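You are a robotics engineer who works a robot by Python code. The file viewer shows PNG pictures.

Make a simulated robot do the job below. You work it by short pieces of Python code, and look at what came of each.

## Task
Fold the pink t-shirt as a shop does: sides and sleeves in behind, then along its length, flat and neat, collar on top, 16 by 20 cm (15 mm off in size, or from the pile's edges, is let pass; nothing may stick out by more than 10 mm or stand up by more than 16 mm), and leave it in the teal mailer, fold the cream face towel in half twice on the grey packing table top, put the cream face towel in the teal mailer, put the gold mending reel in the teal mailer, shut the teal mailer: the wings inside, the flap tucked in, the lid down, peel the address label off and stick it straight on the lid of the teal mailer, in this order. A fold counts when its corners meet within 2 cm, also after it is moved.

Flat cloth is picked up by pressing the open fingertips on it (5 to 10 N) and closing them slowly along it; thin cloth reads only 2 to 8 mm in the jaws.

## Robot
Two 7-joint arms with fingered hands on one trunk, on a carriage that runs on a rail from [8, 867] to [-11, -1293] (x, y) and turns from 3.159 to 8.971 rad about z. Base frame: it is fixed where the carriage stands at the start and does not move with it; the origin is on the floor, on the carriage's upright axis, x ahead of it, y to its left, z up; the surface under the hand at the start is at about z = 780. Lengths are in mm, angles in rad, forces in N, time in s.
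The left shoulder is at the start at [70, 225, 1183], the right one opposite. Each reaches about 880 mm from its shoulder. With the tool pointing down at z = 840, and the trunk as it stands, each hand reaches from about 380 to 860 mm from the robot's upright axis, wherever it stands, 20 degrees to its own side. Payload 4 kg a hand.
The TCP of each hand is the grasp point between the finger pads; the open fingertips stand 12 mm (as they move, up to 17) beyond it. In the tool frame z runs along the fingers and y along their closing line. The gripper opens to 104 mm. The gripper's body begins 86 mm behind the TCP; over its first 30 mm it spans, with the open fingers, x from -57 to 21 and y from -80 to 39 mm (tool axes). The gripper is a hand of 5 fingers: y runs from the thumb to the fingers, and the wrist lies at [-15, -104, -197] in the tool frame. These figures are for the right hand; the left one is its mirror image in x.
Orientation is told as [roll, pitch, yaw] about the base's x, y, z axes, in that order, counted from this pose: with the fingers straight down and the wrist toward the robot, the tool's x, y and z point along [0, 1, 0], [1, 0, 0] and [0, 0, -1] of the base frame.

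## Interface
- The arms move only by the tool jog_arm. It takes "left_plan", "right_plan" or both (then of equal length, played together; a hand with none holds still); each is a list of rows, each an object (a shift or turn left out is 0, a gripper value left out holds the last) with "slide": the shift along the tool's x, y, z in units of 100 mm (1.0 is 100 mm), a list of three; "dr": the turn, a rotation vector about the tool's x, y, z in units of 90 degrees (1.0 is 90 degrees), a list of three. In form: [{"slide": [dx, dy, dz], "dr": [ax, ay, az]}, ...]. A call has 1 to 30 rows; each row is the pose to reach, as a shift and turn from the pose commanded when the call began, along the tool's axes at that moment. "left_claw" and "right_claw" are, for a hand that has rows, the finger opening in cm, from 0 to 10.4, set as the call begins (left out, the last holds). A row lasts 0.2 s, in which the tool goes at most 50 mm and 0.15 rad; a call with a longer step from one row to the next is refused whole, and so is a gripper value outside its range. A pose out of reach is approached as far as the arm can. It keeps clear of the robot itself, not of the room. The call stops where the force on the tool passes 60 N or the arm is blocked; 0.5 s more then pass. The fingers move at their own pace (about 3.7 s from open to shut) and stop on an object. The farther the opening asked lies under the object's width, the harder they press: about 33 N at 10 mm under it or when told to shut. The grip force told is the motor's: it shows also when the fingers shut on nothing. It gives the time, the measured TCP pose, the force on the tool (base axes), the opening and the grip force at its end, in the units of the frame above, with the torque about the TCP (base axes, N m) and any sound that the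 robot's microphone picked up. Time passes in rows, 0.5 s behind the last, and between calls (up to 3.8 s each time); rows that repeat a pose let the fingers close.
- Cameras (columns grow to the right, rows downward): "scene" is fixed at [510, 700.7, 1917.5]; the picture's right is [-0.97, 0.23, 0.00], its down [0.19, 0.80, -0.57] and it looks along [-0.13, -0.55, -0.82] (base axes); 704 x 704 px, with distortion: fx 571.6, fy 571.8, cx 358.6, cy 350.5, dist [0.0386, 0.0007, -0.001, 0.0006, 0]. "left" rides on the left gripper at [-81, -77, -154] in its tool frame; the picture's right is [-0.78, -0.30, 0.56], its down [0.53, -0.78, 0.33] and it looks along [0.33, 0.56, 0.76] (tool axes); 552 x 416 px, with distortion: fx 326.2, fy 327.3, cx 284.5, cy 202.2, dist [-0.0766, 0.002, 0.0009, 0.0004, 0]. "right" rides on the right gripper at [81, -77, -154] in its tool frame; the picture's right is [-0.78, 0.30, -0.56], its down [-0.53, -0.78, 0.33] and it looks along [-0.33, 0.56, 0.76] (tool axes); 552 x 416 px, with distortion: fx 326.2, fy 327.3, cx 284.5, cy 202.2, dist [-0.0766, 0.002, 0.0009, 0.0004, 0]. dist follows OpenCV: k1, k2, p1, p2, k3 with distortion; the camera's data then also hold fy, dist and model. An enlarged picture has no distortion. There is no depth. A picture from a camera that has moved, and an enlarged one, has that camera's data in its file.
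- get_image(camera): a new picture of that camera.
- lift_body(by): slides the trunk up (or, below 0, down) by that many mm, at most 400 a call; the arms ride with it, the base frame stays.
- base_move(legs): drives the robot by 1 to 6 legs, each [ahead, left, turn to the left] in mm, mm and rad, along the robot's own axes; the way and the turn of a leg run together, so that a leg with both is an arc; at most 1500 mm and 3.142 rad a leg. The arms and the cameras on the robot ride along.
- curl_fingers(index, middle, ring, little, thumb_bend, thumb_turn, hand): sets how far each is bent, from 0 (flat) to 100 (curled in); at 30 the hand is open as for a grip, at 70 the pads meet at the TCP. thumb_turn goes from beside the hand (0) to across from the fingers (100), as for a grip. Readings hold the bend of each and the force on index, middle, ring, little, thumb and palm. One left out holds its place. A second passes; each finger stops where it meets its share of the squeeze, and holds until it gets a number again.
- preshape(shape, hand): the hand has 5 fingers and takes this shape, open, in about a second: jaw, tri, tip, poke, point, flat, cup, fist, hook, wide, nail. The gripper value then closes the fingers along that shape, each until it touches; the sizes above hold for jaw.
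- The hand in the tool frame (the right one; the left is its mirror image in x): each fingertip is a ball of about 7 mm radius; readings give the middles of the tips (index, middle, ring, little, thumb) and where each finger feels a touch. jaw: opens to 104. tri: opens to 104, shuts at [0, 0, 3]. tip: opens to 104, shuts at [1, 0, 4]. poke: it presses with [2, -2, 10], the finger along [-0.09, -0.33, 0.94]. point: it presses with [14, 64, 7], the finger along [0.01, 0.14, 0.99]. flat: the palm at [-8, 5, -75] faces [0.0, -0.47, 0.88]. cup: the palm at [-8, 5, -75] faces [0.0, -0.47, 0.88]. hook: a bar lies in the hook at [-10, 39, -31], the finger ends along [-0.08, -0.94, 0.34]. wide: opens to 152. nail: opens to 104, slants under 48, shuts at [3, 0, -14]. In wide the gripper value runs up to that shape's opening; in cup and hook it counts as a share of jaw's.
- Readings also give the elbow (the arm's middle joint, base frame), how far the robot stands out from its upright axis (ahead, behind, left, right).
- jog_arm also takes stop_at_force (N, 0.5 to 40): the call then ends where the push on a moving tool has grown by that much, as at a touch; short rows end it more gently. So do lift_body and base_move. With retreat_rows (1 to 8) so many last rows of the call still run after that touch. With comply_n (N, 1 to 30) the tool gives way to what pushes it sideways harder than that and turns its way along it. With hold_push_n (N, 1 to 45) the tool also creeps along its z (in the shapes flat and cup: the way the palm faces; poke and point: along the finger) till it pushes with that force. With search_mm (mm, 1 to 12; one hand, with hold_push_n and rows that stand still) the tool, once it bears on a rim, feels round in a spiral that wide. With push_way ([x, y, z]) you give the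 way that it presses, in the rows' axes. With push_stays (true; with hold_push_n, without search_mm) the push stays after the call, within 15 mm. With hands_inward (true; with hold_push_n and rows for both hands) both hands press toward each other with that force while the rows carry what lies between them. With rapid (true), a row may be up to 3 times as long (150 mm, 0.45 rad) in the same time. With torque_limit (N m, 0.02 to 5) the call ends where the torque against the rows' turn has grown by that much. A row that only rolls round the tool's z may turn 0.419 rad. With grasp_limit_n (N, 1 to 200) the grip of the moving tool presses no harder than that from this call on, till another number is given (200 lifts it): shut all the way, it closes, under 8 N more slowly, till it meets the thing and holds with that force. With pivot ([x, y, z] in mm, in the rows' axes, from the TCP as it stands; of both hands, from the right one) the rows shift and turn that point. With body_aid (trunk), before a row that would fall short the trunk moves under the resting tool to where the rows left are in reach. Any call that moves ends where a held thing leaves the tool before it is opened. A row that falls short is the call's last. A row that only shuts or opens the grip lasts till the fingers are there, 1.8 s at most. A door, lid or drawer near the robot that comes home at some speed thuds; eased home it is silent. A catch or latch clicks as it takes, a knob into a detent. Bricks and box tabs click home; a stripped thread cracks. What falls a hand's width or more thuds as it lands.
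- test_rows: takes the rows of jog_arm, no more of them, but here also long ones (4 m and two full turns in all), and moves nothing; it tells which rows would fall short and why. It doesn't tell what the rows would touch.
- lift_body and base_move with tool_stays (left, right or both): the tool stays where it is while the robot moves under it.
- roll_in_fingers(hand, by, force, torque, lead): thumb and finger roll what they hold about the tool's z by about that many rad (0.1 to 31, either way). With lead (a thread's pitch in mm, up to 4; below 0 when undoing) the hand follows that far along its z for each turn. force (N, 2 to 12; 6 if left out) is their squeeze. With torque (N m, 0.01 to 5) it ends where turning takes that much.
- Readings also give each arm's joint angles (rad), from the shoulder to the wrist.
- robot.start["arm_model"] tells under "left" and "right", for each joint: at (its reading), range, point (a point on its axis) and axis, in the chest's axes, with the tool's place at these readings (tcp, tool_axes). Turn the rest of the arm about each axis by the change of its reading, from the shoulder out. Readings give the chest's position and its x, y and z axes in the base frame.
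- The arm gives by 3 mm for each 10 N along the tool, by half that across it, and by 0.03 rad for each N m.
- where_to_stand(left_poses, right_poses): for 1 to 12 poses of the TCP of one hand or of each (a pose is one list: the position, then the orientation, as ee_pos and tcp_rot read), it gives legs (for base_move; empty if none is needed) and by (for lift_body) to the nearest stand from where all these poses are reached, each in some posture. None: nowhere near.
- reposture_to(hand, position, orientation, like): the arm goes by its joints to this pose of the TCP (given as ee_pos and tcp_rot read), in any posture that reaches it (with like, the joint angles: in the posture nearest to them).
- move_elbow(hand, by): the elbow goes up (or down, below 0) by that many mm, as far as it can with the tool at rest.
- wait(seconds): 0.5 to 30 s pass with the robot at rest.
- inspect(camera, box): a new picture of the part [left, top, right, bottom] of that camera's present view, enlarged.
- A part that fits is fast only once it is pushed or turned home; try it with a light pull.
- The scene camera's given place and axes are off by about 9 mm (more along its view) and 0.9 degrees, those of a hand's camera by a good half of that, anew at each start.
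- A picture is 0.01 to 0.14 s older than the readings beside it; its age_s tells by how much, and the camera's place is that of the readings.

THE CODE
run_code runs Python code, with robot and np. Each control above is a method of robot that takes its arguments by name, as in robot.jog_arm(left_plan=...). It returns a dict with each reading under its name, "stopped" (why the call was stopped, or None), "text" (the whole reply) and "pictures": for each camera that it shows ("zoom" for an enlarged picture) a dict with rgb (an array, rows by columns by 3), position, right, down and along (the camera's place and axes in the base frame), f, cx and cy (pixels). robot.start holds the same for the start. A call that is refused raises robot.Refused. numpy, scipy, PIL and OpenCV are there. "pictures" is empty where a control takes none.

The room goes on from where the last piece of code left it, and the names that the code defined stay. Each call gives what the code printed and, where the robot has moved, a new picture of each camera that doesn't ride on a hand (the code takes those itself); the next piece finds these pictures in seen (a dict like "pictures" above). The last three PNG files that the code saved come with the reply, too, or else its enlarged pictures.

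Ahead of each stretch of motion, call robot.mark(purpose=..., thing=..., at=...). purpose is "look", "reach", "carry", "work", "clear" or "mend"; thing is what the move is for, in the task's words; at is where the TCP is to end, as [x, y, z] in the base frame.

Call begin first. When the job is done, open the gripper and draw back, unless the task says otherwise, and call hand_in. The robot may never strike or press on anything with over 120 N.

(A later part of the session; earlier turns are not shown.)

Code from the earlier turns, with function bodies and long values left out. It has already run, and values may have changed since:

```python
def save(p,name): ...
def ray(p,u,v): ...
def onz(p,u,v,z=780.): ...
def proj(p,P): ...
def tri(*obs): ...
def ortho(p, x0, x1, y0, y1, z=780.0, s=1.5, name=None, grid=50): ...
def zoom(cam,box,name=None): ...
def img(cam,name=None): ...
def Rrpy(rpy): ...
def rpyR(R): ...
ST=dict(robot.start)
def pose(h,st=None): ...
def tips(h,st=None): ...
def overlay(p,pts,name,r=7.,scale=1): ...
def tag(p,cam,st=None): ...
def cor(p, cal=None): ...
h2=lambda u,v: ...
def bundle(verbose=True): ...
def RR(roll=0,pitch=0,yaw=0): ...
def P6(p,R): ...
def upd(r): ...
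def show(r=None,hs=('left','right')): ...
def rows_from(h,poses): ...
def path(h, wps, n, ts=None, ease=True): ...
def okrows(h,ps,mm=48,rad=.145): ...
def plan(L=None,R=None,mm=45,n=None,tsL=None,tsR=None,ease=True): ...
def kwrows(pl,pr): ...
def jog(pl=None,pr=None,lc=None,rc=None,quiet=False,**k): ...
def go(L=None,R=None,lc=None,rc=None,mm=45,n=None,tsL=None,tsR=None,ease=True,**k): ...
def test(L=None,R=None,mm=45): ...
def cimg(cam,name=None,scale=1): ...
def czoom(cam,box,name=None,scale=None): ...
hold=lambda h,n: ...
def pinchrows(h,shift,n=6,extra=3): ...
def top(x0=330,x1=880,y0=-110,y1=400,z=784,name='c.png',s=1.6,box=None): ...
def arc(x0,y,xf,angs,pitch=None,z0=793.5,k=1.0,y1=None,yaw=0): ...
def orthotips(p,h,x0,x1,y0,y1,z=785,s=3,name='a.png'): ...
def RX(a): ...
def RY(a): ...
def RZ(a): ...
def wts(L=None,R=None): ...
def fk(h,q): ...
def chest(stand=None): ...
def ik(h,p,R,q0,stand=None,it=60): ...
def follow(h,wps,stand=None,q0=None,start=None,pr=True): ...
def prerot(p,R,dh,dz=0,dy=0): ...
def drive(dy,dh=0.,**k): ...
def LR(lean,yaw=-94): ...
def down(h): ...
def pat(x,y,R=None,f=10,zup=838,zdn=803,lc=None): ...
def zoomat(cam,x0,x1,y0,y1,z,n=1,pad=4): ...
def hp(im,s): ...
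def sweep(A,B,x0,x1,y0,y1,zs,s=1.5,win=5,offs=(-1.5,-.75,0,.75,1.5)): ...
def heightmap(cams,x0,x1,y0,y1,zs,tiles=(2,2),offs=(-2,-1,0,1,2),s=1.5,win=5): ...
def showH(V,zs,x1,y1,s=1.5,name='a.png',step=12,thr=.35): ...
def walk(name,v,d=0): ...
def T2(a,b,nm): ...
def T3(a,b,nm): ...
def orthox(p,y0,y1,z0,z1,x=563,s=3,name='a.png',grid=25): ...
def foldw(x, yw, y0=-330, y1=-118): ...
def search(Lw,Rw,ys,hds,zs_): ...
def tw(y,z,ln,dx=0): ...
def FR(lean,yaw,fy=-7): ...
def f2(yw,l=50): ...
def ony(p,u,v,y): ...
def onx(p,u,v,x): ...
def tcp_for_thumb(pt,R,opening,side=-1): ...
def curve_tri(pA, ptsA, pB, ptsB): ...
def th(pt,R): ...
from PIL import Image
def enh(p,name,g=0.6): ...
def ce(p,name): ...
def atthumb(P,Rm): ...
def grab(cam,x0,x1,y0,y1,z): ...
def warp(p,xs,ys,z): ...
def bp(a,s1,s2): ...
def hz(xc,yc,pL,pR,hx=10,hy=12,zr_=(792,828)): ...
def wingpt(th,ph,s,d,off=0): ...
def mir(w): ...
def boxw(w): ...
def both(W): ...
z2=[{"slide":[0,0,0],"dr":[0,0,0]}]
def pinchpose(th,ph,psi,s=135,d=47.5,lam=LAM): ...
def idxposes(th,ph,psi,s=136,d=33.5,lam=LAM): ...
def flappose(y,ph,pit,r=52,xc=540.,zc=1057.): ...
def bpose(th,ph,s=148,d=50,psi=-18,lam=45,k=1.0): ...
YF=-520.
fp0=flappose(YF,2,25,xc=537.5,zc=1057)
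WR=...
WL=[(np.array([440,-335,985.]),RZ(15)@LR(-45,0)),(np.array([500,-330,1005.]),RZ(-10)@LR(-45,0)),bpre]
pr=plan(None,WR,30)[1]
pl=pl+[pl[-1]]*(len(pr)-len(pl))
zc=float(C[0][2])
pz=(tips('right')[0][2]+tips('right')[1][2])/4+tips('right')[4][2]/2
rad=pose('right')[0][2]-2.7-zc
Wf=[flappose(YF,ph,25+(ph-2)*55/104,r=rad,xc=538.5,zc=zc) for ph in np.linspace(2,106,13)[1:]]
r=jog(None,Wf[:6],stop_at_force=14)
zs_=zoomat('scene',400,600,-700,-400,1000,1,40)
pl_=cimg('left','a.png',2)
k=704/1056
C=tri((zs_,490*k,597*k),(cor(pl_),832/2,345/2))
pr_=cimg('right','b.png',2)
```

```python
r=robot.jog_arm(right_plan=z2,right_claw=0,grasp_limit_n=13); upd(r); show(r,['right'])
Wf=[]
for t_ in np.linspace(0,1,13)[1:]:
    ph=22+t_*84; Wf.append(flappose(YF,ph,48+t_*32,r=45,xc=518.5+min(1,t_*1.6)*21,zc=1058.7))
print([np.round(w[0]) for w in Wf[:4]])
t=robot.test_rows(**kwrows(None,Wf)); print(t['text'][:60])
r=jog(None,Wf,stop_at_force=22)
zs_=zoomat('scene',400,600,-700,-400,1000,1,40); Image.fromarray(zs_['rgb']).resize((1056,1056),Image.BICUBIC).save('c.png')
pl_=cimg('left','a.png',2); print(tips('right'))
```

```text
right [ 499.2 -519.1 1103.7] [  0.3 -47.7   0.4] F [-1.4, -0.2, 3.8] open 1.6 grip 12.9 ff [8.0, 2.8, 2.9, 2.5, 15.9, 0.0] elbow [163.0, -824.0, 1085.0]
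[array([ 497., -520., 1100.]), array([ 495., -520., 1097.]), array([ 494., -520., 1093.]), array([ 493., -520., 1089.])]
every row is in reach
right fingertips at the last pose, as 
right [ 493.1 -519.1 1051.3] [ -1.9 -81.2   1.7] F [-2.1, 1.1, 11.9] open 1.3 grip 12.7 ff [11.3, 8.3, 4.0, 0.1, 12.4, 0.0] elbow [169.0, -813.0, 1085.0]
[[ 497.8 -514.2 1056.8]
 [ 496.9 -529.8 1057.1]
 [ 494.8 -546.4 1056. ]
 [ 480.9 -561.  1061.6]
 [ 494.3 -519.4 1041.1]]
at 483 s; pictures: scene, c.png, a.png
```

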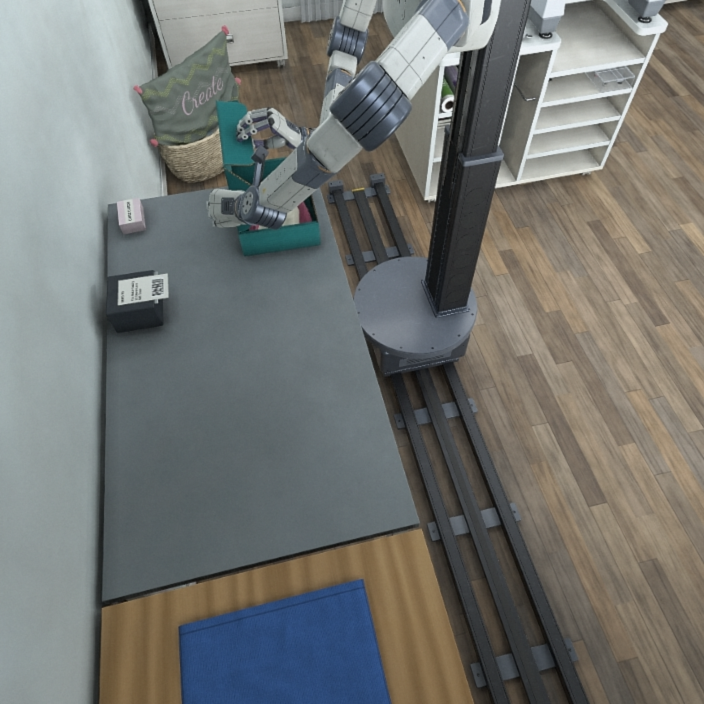

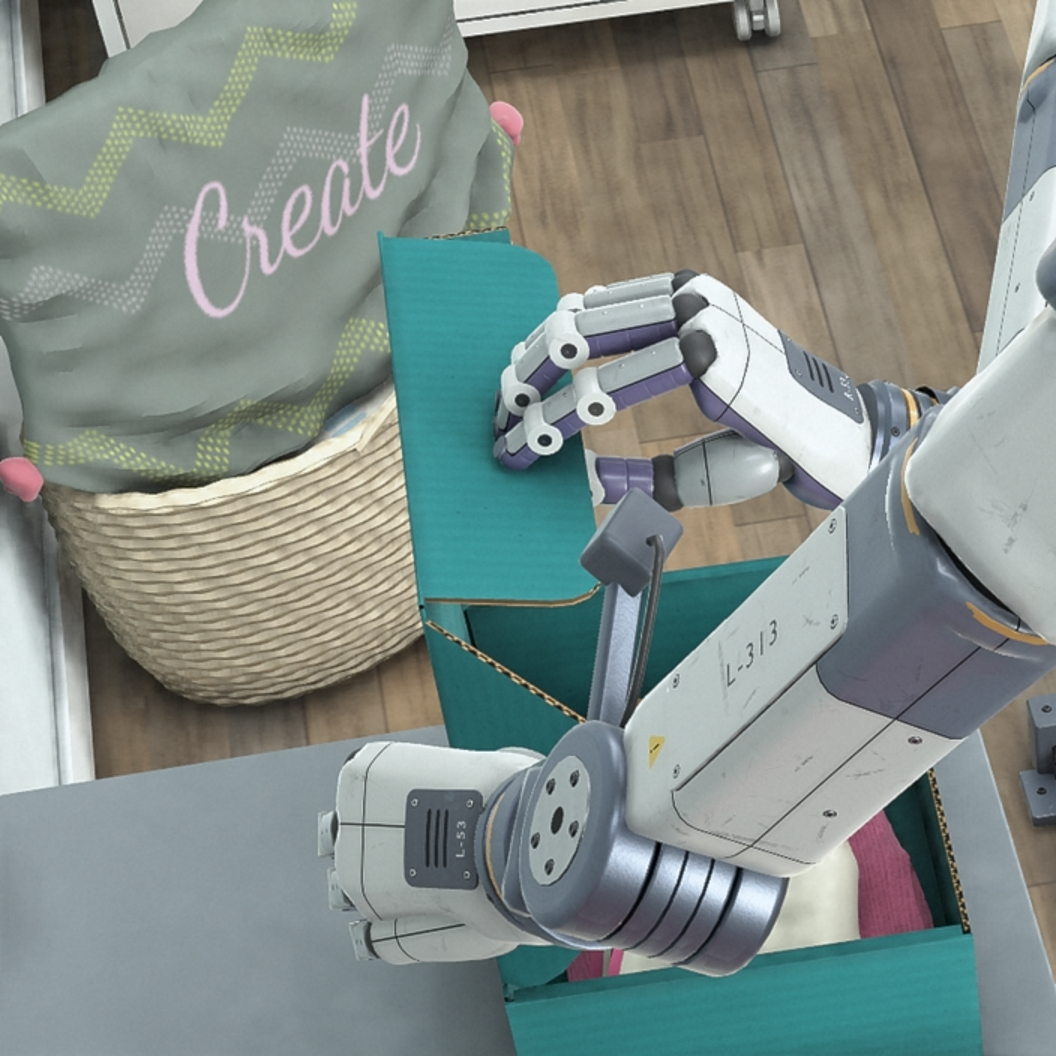

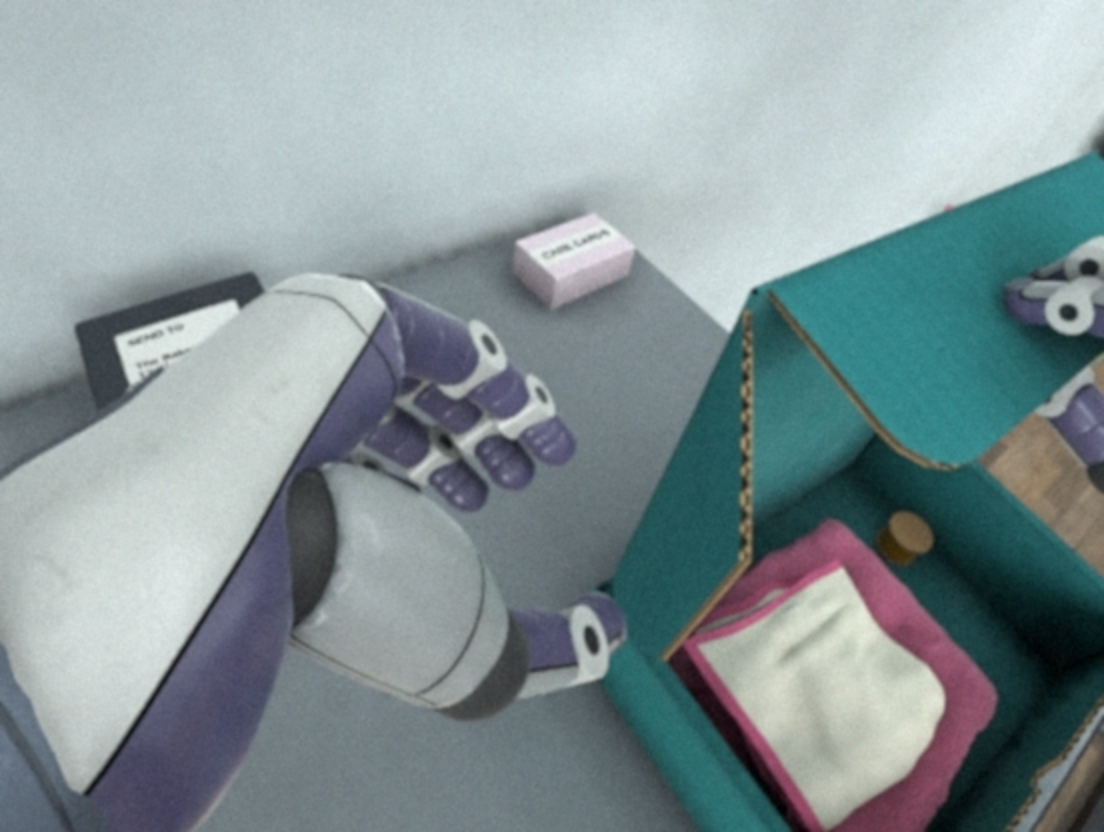

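```python
BS=np.array([-16.,2.,0])
def bmir(th,ph,**k): 
    w=bpose(th,ph,**k); return boxw(w),boxw(mir(w))
bl,br=bmir(88,45); brpre=(br[0]+np.array([0,-32,0.]),br[1])
W1=[(np.array([490,-520,1072.]),RR(0,-72,0)),(np.array([440,-528,1092.]),RR(0,-58,0))]
W2=[(np.array([432,-590,1020.]),RX(22)@RR(0,-22,0)),(np.array([432,-715,985.]),RZ(5)@LR(45,0)),(np.array([470,-772,995.]),RZ(12)@LR(45,0)),(np.array([515,-768,1005.]),br[1]),brpre]
t=test(None,W1+W2); _=follow('right',W1+W2)
if 'every row' in t['text']:
    robot.mark(purpose='clear',thing='teal mailer flap',at=[440,-528,1092])
    r=go(R=W1,rc=34,mm=9)
    zs_=zoomat('scene',400,600,-700,-400,1000,1,40); Image.fromarray(zs_['rgb']).resize((1056,1056),Image.BICUBIC).save('c.png')
    pl_=cimg('left','a.png',2)
```

```text
20 every row is in reach
right fingertips at the last pose, as now bent (base frame): [[540.0, -736.0, 1004.0], [543.0, -748.0, 993.0], [547.0, -761.0, 983.0], [555.0, -779.0, 983.0], [527.0, -745.0, 1001.0]]
right [ 490. -520. 1072.] err 0.0 q [0.26, 0.22, -1.26, 1.6, -1.64, -1.27, 1.79] elb [ 154. -830. 1084.] wr [ 270. -535. 1034.]
right [ 440. -528. 1092.] err 0.0 q [0.12, 0.26, -1.21, 1.93, -1.4, -1.23, 1.44] elb [ 110. -844. 1077.] wr [ 217. -543. 1108.]
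right [ 432. -590. 1020.] err 41.1 q [0.07, 0.53, -0.93, 2.11, -0.47, -1.05, 1.43] elb [  97. -930. 1107.] wr [ 267. -660. 1132.]
right [ 432. -715.  985.] err 0.0 q [0.55, 1.14, -1.32, 1.9, 0.72, -0.11, 1.24] elb [  150. -1075.  1274.] wr [ 341. -874. 1114.]
right [ 470. -772.  995.] err 0.0 q [1.42, 1.07, -2.32, 1.68, 0.68, 0.3, 1.54] elb [  233. -1066.  1368.] wr [ 399. -940. 1124.]
right [ 515. -768. 1005.] err 0.0 q [1.45, 0.96, -2.31, 1.51, 0.44, 0.42, 1.79] elb [  266. -1044.  1369.] wr [ 456. -942. 1132.]
right [ 535.4 -743.1 1009.9] err 0.0 q [1.41, 0.91, -2.21, 1.48, 0.33, 0.38, 1.92] elb [  278. -1033.  1360.] wr [ 476. -917. 1137.]
right [ 442.1 -529.1 1087.3] [  0.2 -57.4  -0.1] F [-0.5, -0.2, 0.5] open 35.6 grip 0.1 ff [0.0, 0.1, 0.1, 0.0, 0.0, 0.0] elbow [115.0, -846.0, 1078.0]
at 487 s; pictures: scene, c.png, a.png
```

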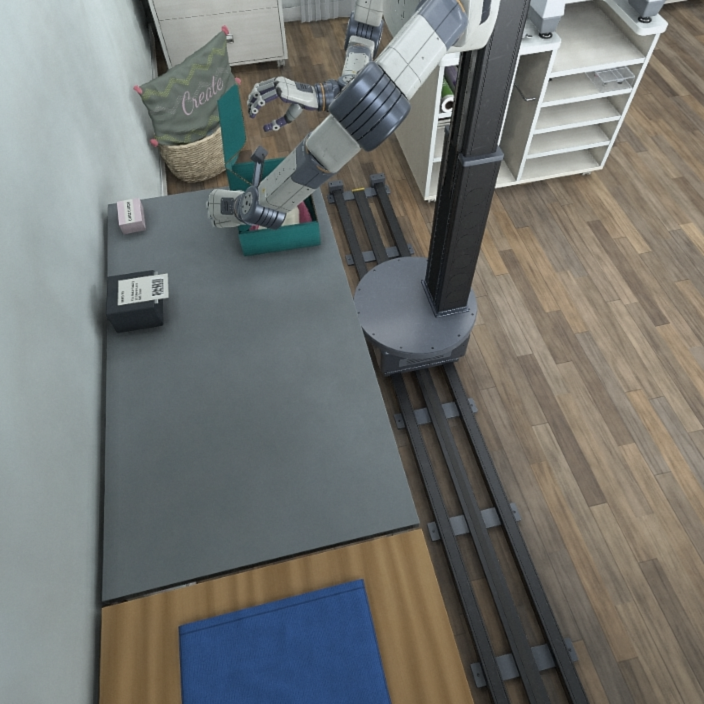

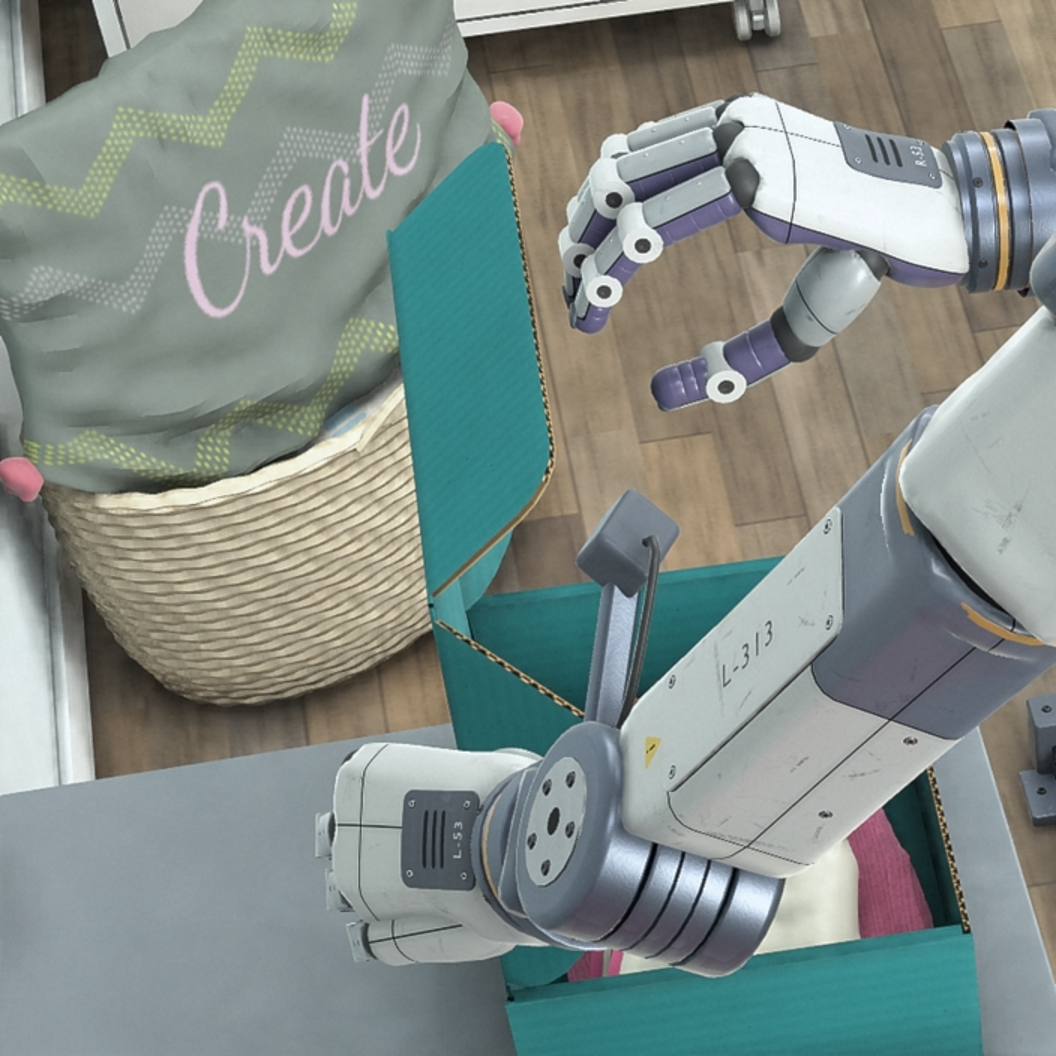

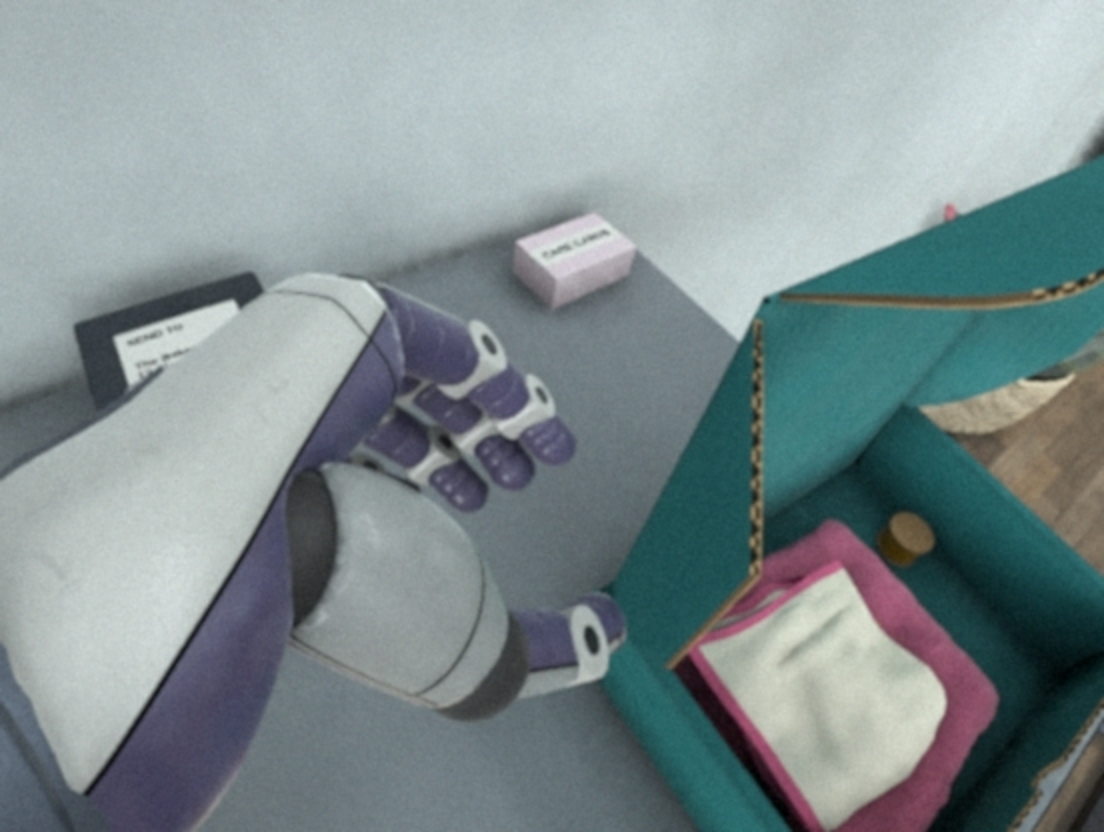

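```python
W2=[(np.array([432,-570,1020.]),RX(22)@RR(0,-25,0))]+W2[1:]
t=test(None,W2)
if 'every row' in t['text']:
    robot.mark(purpose='reach',thing='teal mailer wings',at=[float(v) for v in brpre[0]])
    r=go(R=W2,rc=40,mm=40)
    pl_=cimg('left','a.png',2); pr_=cimg('right','b.png',2)
    zs_=zoomat('scene',340,600,-760,-340,950,1,30); Image.fromarray(zs_['rgb']).resize((1056,1056),Image.BICUBIC).save('c.png')
    print(tips('left'),tips('right'))
```

```text
16 every row is in reach
right fingertips at the last pose, as now bent (base frame): [[555.0, -730.0, 1011.0], [559.0, -741.0, 999.0], [565.0, -755.0, 990.0], [572.0, -772.0, 989.0], [510.0, -749.0, 1006.0]]
right [ 534.5 -743.1 1009. ] [44.6 -1.6 17.3] F [-0.8, 0.3, 0.8] open 40.5 grip 0.1 ff [0.1, 0.1, 0.0, 0.1, 0.0, 0.0] elbow [283.0, -1031.0, 1366.0]
[[ 559.2 -366.2 1011.2]
 [ 563.4 -355.6  999.4]
 [ 569.  -341.7  989.4]
 [ 578.4 -323.7  990.2]
 [ 508.5 -343.3 1006.3]] [[ 557.9 -729.3 1010.8]
 [ 561.5 -739.8  999.7]
 [ 568.  -754.7  990.4]
 [ 574.4 -771.1  989.3]
 [ 507.2 -749.5 1005.7]]
at 491 s; pictures: scene, a.png, b.png, c.png
```

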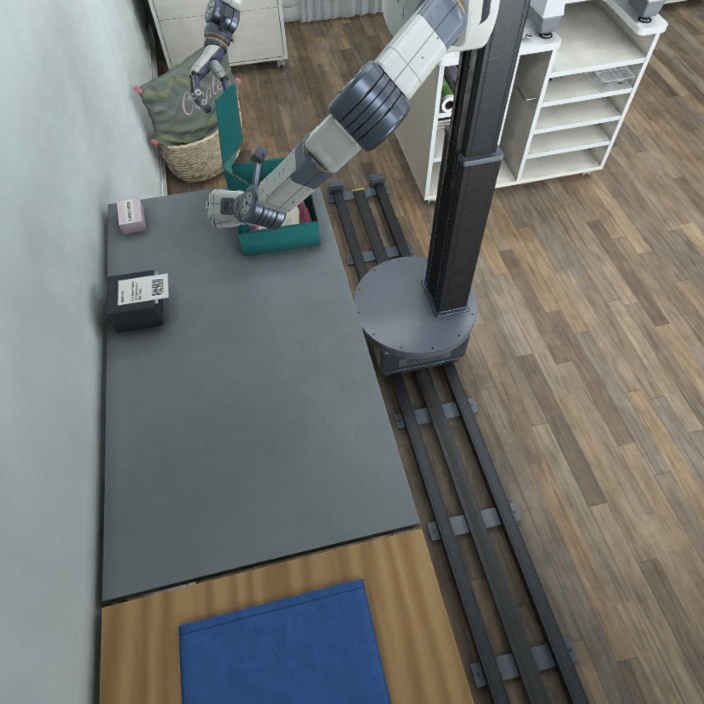

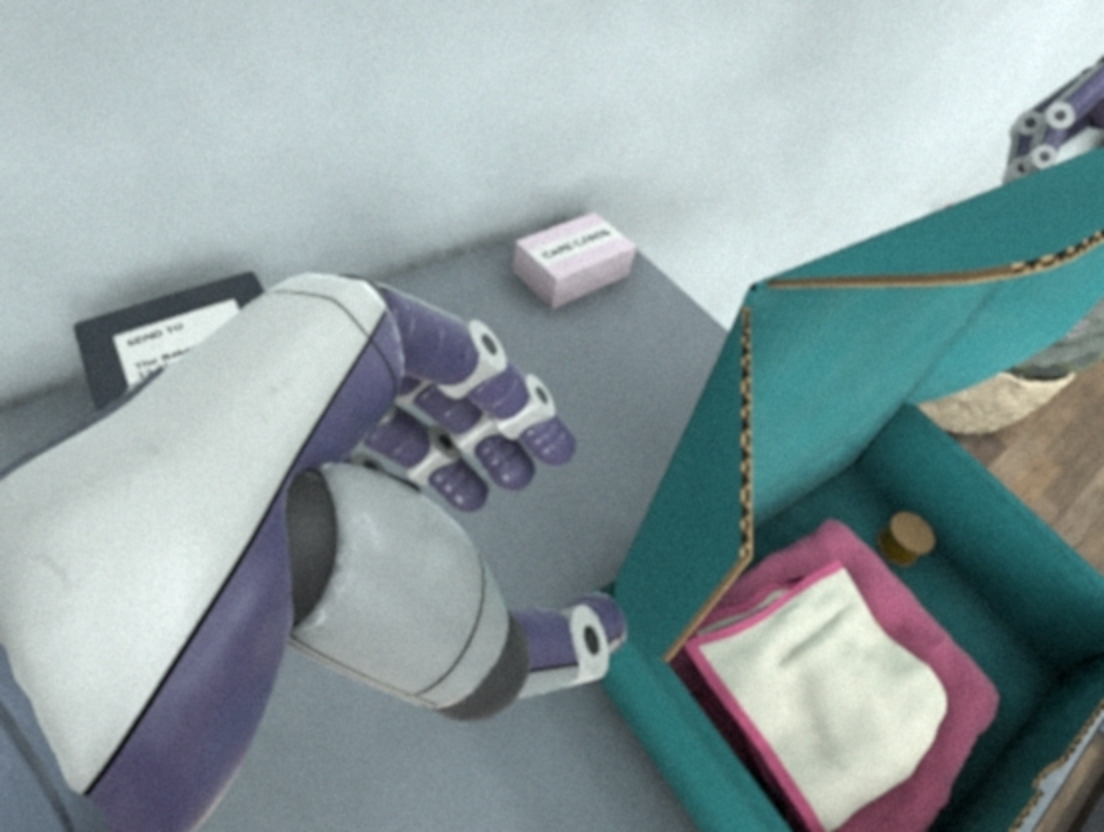

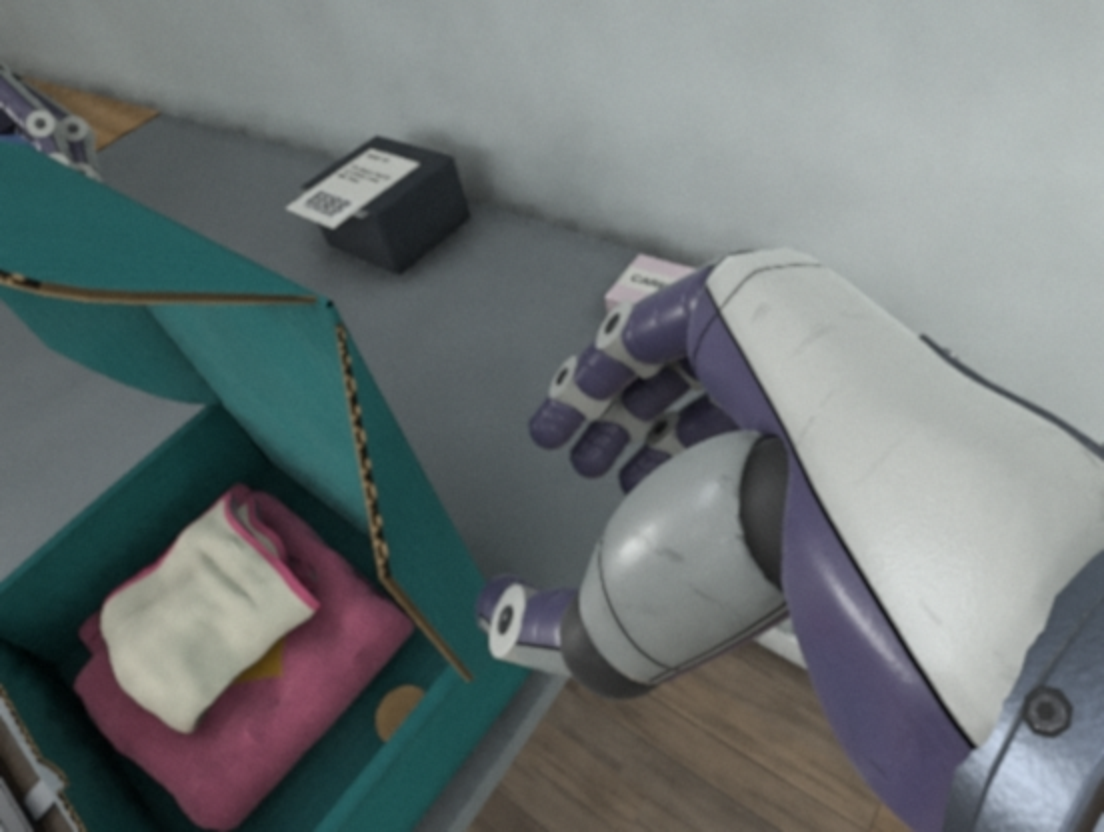

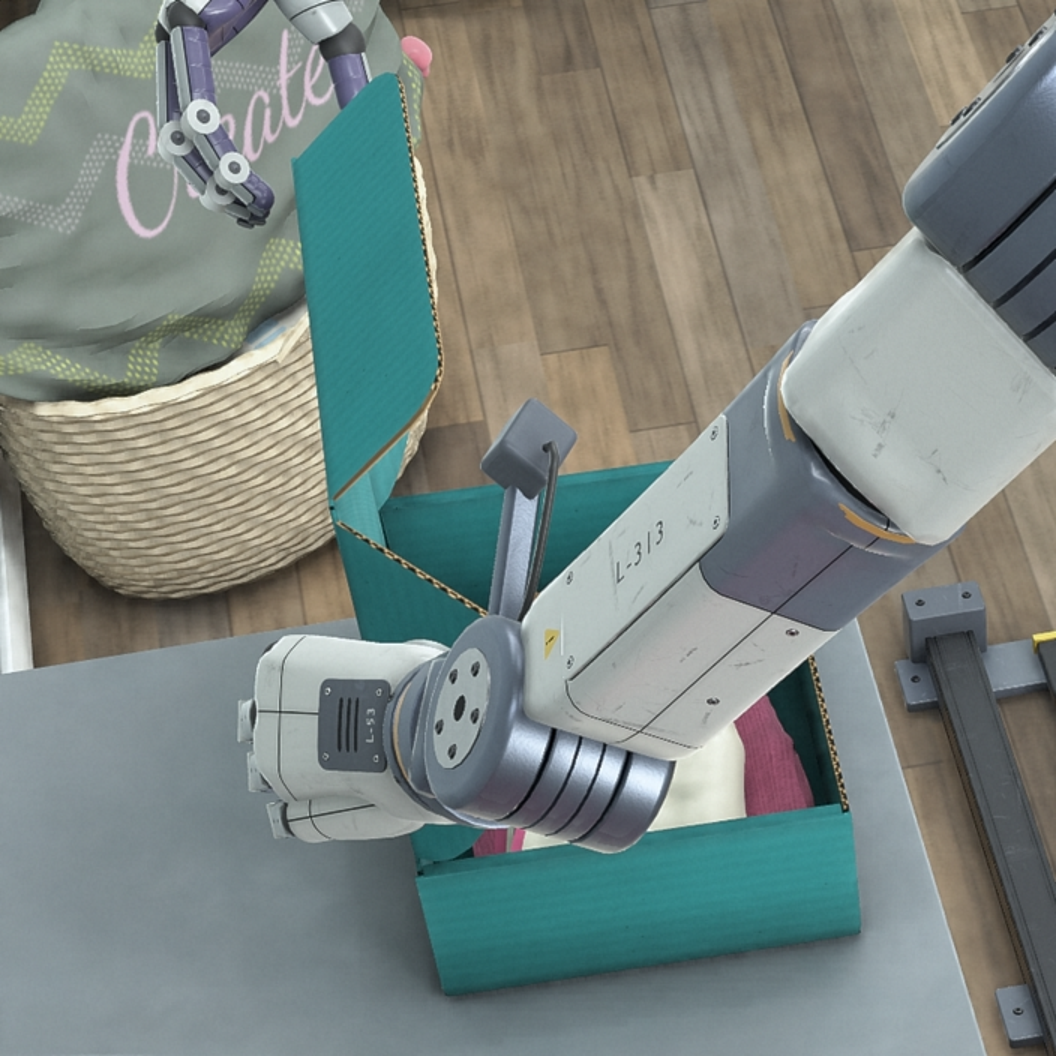

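```python
k=704/1056
CL=tri((zs_,333*k,507*k),(cor(pl_),752/2,288/2)); CR=tri((zs_,294*k,160*k),(cor(pr_),330/2,303/2)); print(CL,CR)
print('bottom',onz(zs_,447*k,994*k,781),onz(zs_,860*k,931*k,781),'top',onz(zs_,417*k,878*k,860),onz(zs_,850*k,809*k,860))
print('R wing tip',onz(cor(pr_),383/2,577/2,1027.5),'L',onz(cor(pl_),745/2,556/2,1027.5))
print(ST['left_fingertips'][4],ST['right_fingertips'][4])
```

```text
(array([ 547.1, -418.5, 1062.8]), [0.7, 0.7]) (array([ 537.6, -675.8, 1059.3]), [0.3, 0.3])
bottom [ 548.9 -411.9  781. ] [ 344.7 -404.1  781. ] top [ 549.6 -410.9  860. ] [ 344.2 -406.3  860. ]
R wing tip [ 491.8 -727.8 1027.5] L [ 496.  -378.7 1027.5]
[0.2, -28.3, 2.6] [-0.3, -28.0, 3.2]
at 491 s; pictures: none, as the robot has not moved
```

```python
BY=-2.0; BS=np.array([-19.3,1.0,0]); THT=np.array([0,-32.3,2.8])
keys=[(90,48),(90,64),(89.5,80),(88,92),(84,97),(77,98),(70,98),(62,98),(54,97),(46,96),(38,95),(31,93)]
PP=[bmir(th,ph,k=0.95) for th,ph in keys]; L_=[p[0] for p in PP]; R_=[p[1] for p in PP]
print(np.round(L_[0][0]),np.round(R_[0][0]),np.round(L_[-1][0]))
pl=plan(L_[:1],None,16)[0]; pr=plan(None,R_[:1],n=len(pl))[1]
def dens(W,m=2):
    from scipy.spatial.transform import Rotation as Ro, Slerp
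    o=[]
    for a,b in zip(W[:-1],W[1:]):
        sl=Slerp([0,1],Ro.from_matrix([a[1],b[1]]))
        for j in range(1,m+1): o.append((a[0]+(b[0]-a[0])*j/m, sl(j/m).as_matrix()))
    return o
PL=pl+dens(L_); PR=pr+dens(R_); print(len(PL))
t=robot.test_rows(**kwrows(PL,PR)); print(t['text'][:100])
n1=len(pl)+14
if 'every row' in t['text']:
    robot.mark(purpose='work',thing='teal mailer wings and lid',at=[float(v) for v in L_[-1][0]])
    r=jog(PL[:n1],PR[:n1],lc=49,rc=49,stop_at_force=10)
    print(tips('left'),tips('right'))
    pl_=cimg('left','a.png',2); pr_=cimg('right','b.png',2)
    zs_=zoomat('scene',340,600,-760,-340,950,1,30); Image.fromarray(zs_['rgb']).resize((1056,1056),Image.BICUBIC).save('c.png')
```

```text
[ 548. -387. 1010.] [ 536. -709. 1010.] [ 410. -417.  920.]
25
every row is in reach
left fingertips at the last pose, as now bent (base frame): [[421.0, -432.0, 9
left [ 459.6 -422.2  982.8] [-36.  -25.1 -22.2] F [-0.3, 1.0, 1.1] open 50.2 grip 0.1 ff [1.0, 0.1, 0.0, 0.0, 1.8, 0.0] elbow [163.0, -47.1, 1232.0]
right [ 450.8 -668.2  982.7] [ 36.  -25.2  17.9] F [-0.9, -1.6, 1.9] open 49.6 grip 0.0 ff [0.1, 0.1, 0.1, 0.0, 1.9, 0.1] elbow [126.0, -1040.1, 1204.0]
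[[ 483.8 -438.9  997.7]
 [ 491.8 -428.6  987.2]
 [ 500.8 -415.6  980.9]
 [ 509.2 -397.7  984.8]
 [ 431.4 -412.4  967.8]] [[ 475.1 -652.6  995.9]
 [ 484.4 -664.   987.4]
 [ 492.  -678.   981.8]
 [ 498.5 -695.5  983.9]
 [ 423.5 -675.4  966.8]]
at 498 s; pictures: scene, a.png, b.png, c.png
```

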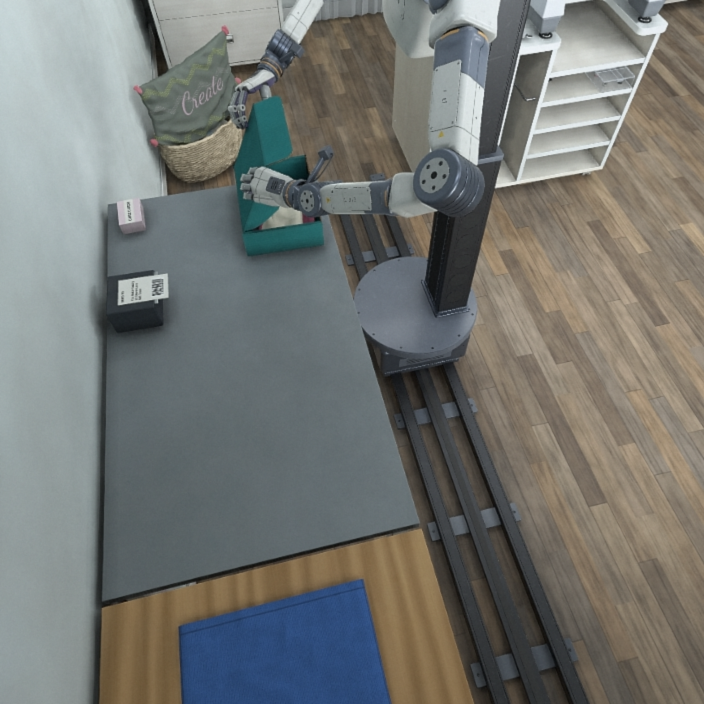

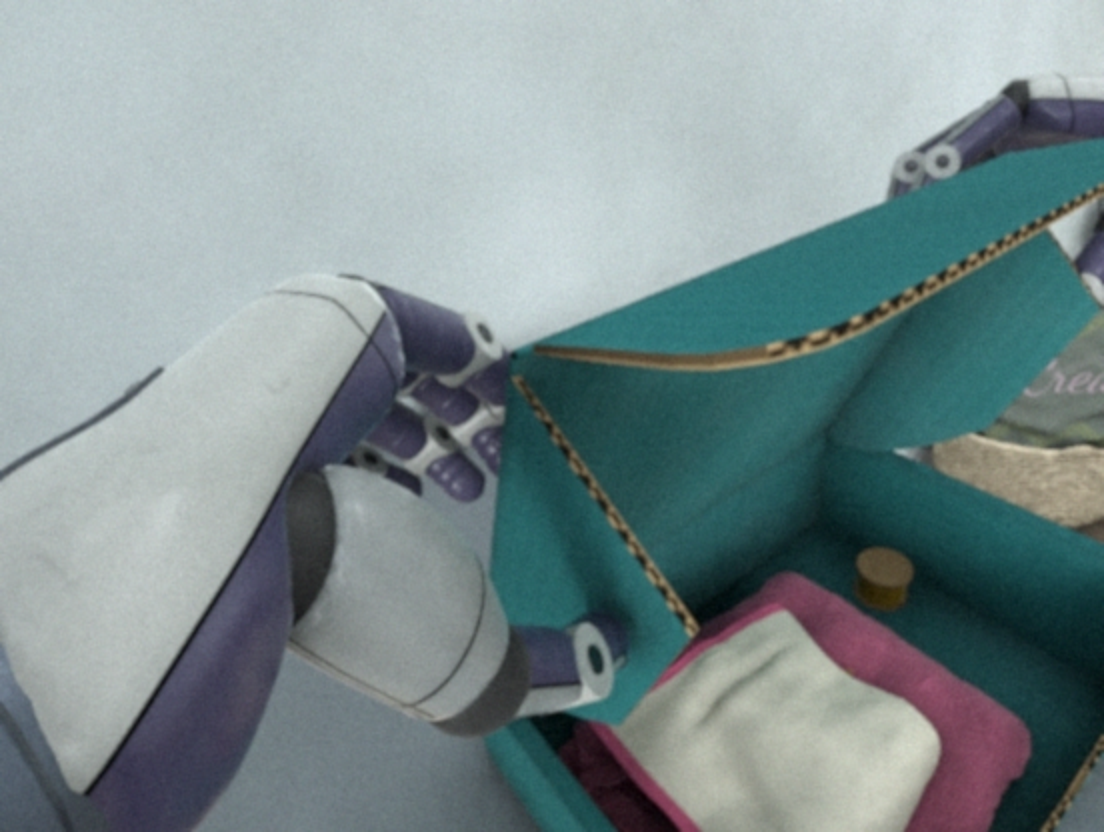

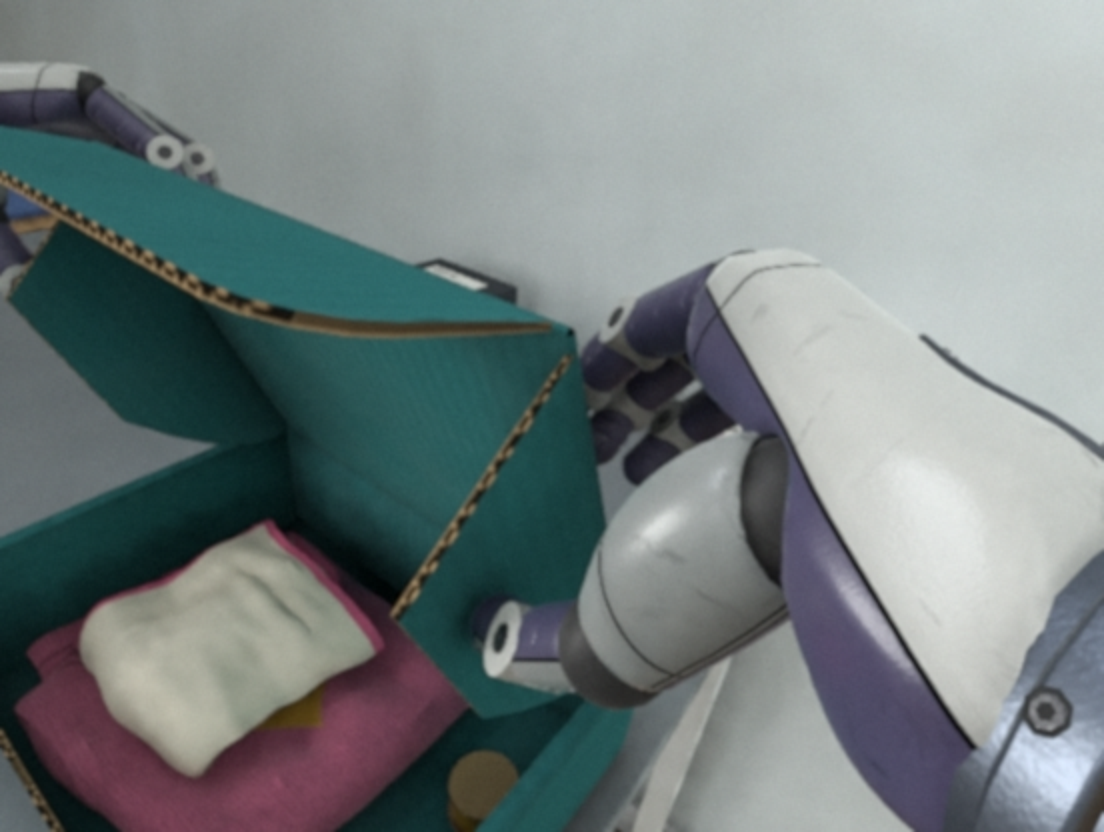

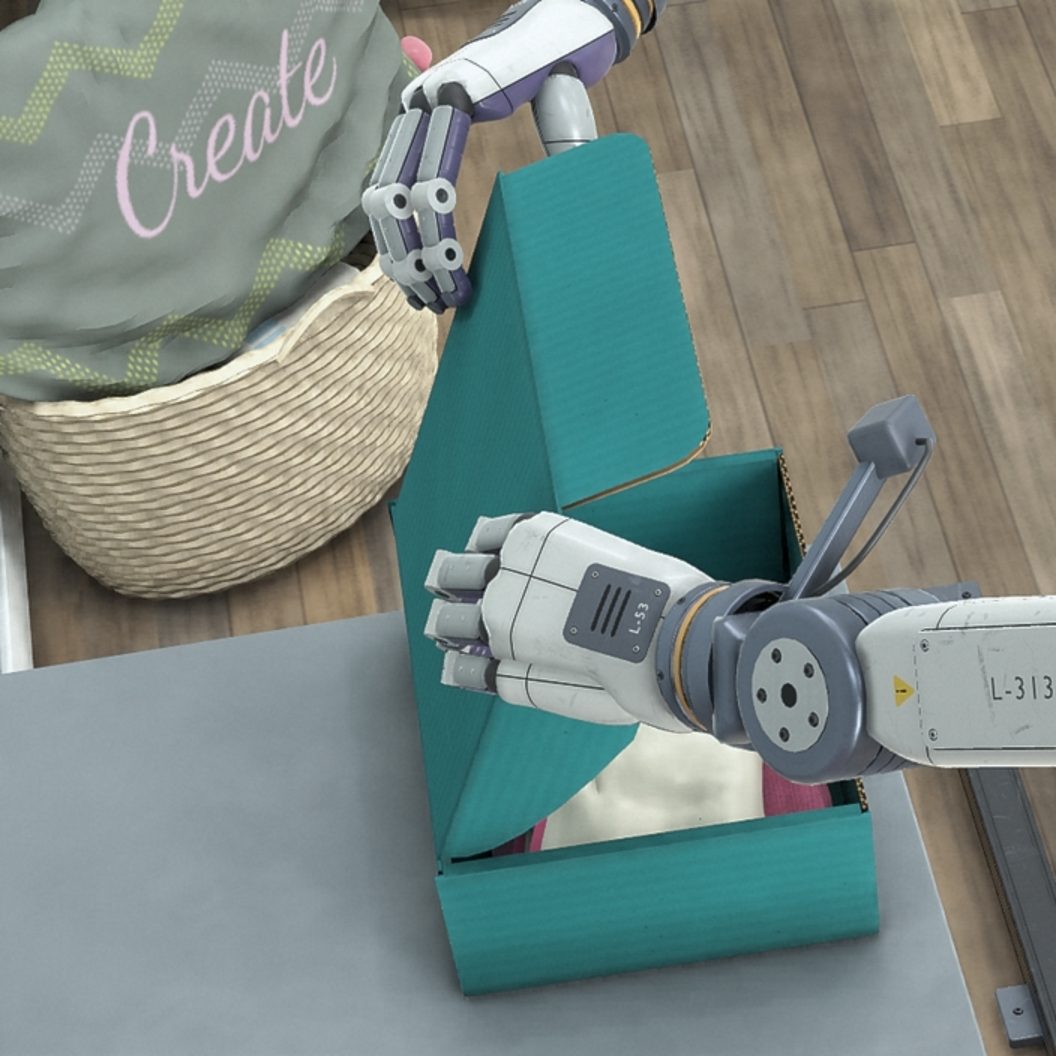

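```python
k=704/1056
print('bottom',onz(zs_,465*k,994*k,781),onz(zs_,878*k,931*k,781),'top',onz(zs_,436*k,877*k,860),onz(zs_,868*k,809*k,860),'FR',onz(zs_,781*k,450*k,860),'BR',onz(zs_,390*k,506*k,860))
CR=tri((zs_,499*k,173*k),(cor(pr_),571/2,331/2)); print(CR)
keys=[(62,98),(56,97.5),(50,97),(44,96.5),(38,95.5),(33,94),(28,93)]
PP=[]
for i,(th,ph) in enumerate(keys):
    BS=np.array([-19.3-5*min(1,i/3),1.0,0]); PP.append(bmir(th,ph,k=0.95))
PL=dens([p[0] for p in PP]); PR=dens([p[1] for p in PP])
t=robot.test_rows(**kwrows(PL,PR)); print(t['text'][:100])
if 'every row' in t['text']:
    r=jog(PL,PR,stop_at_force=7)
    print(tips('left'),tips('right'))
    pl_=cimg('left','a.png',2); pr_=cimg('right','b.png',2)
    zs_=zoomat('scene',300,580,-720,-380,880,1,30); Image.fromarray(zs_['rgb']).resize((1056,1056),Image.BICUBIC).save('c.png')
```

```text
bottom [ 540.4 -409.7  781. ] [ 336.  -401.9  781. ] top [ 540.9 -409.4  860. ] [ 335.9 -404.2  860. ] FR [ 325.4 -676.6  860. ] BR [ 529.3 -681.8  860. ]
(array([ 446.1, -671.1, 1041.2]), [0.2, 0.2])
every row is in reach
left fingertips at the last pose, as now bent (base frame): [[415.0, -434.0, 9
left [ 401.9 -417.2  913.3] [-17.8 -54.4 -34.2] F [-0.2, 0.8, -0.1] open 49.1 grip 0.1 ff [1.7, 0.1, 0.0, 0.0, 1.6, 0.0] elbow [68.0, -105.0, 1145.0]
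right [ 393.  -669.5  913.4] [ 18.  -54.4  30.2] F [-1.6, -1.5, 1.7] open 49.3 grip 0.0 ff [0.1, 0.1, 0.0, 0.1, 1.7, 0.1] elbow [11.0, -948.0, 1119.0]
[[ 413.8 -434.   937.9]
 [ 426.8 -423.3  934.3]
 [ 437.8 -410.4  933.5]
 [ 443.  -392.3  940.9]
 [ 387.5 -408.7  884.7]] [[ 407.1 -652.9  937.6]
 [ 418.9 -664.9  935.1]
 [ 428.4 -678.9  934.7]
 [ 432.8 -696.3  940.2]
 [ 378.3 -677.3  885.6]]
at 502 s; pictures: scene, a.png, b.png, c.png
```

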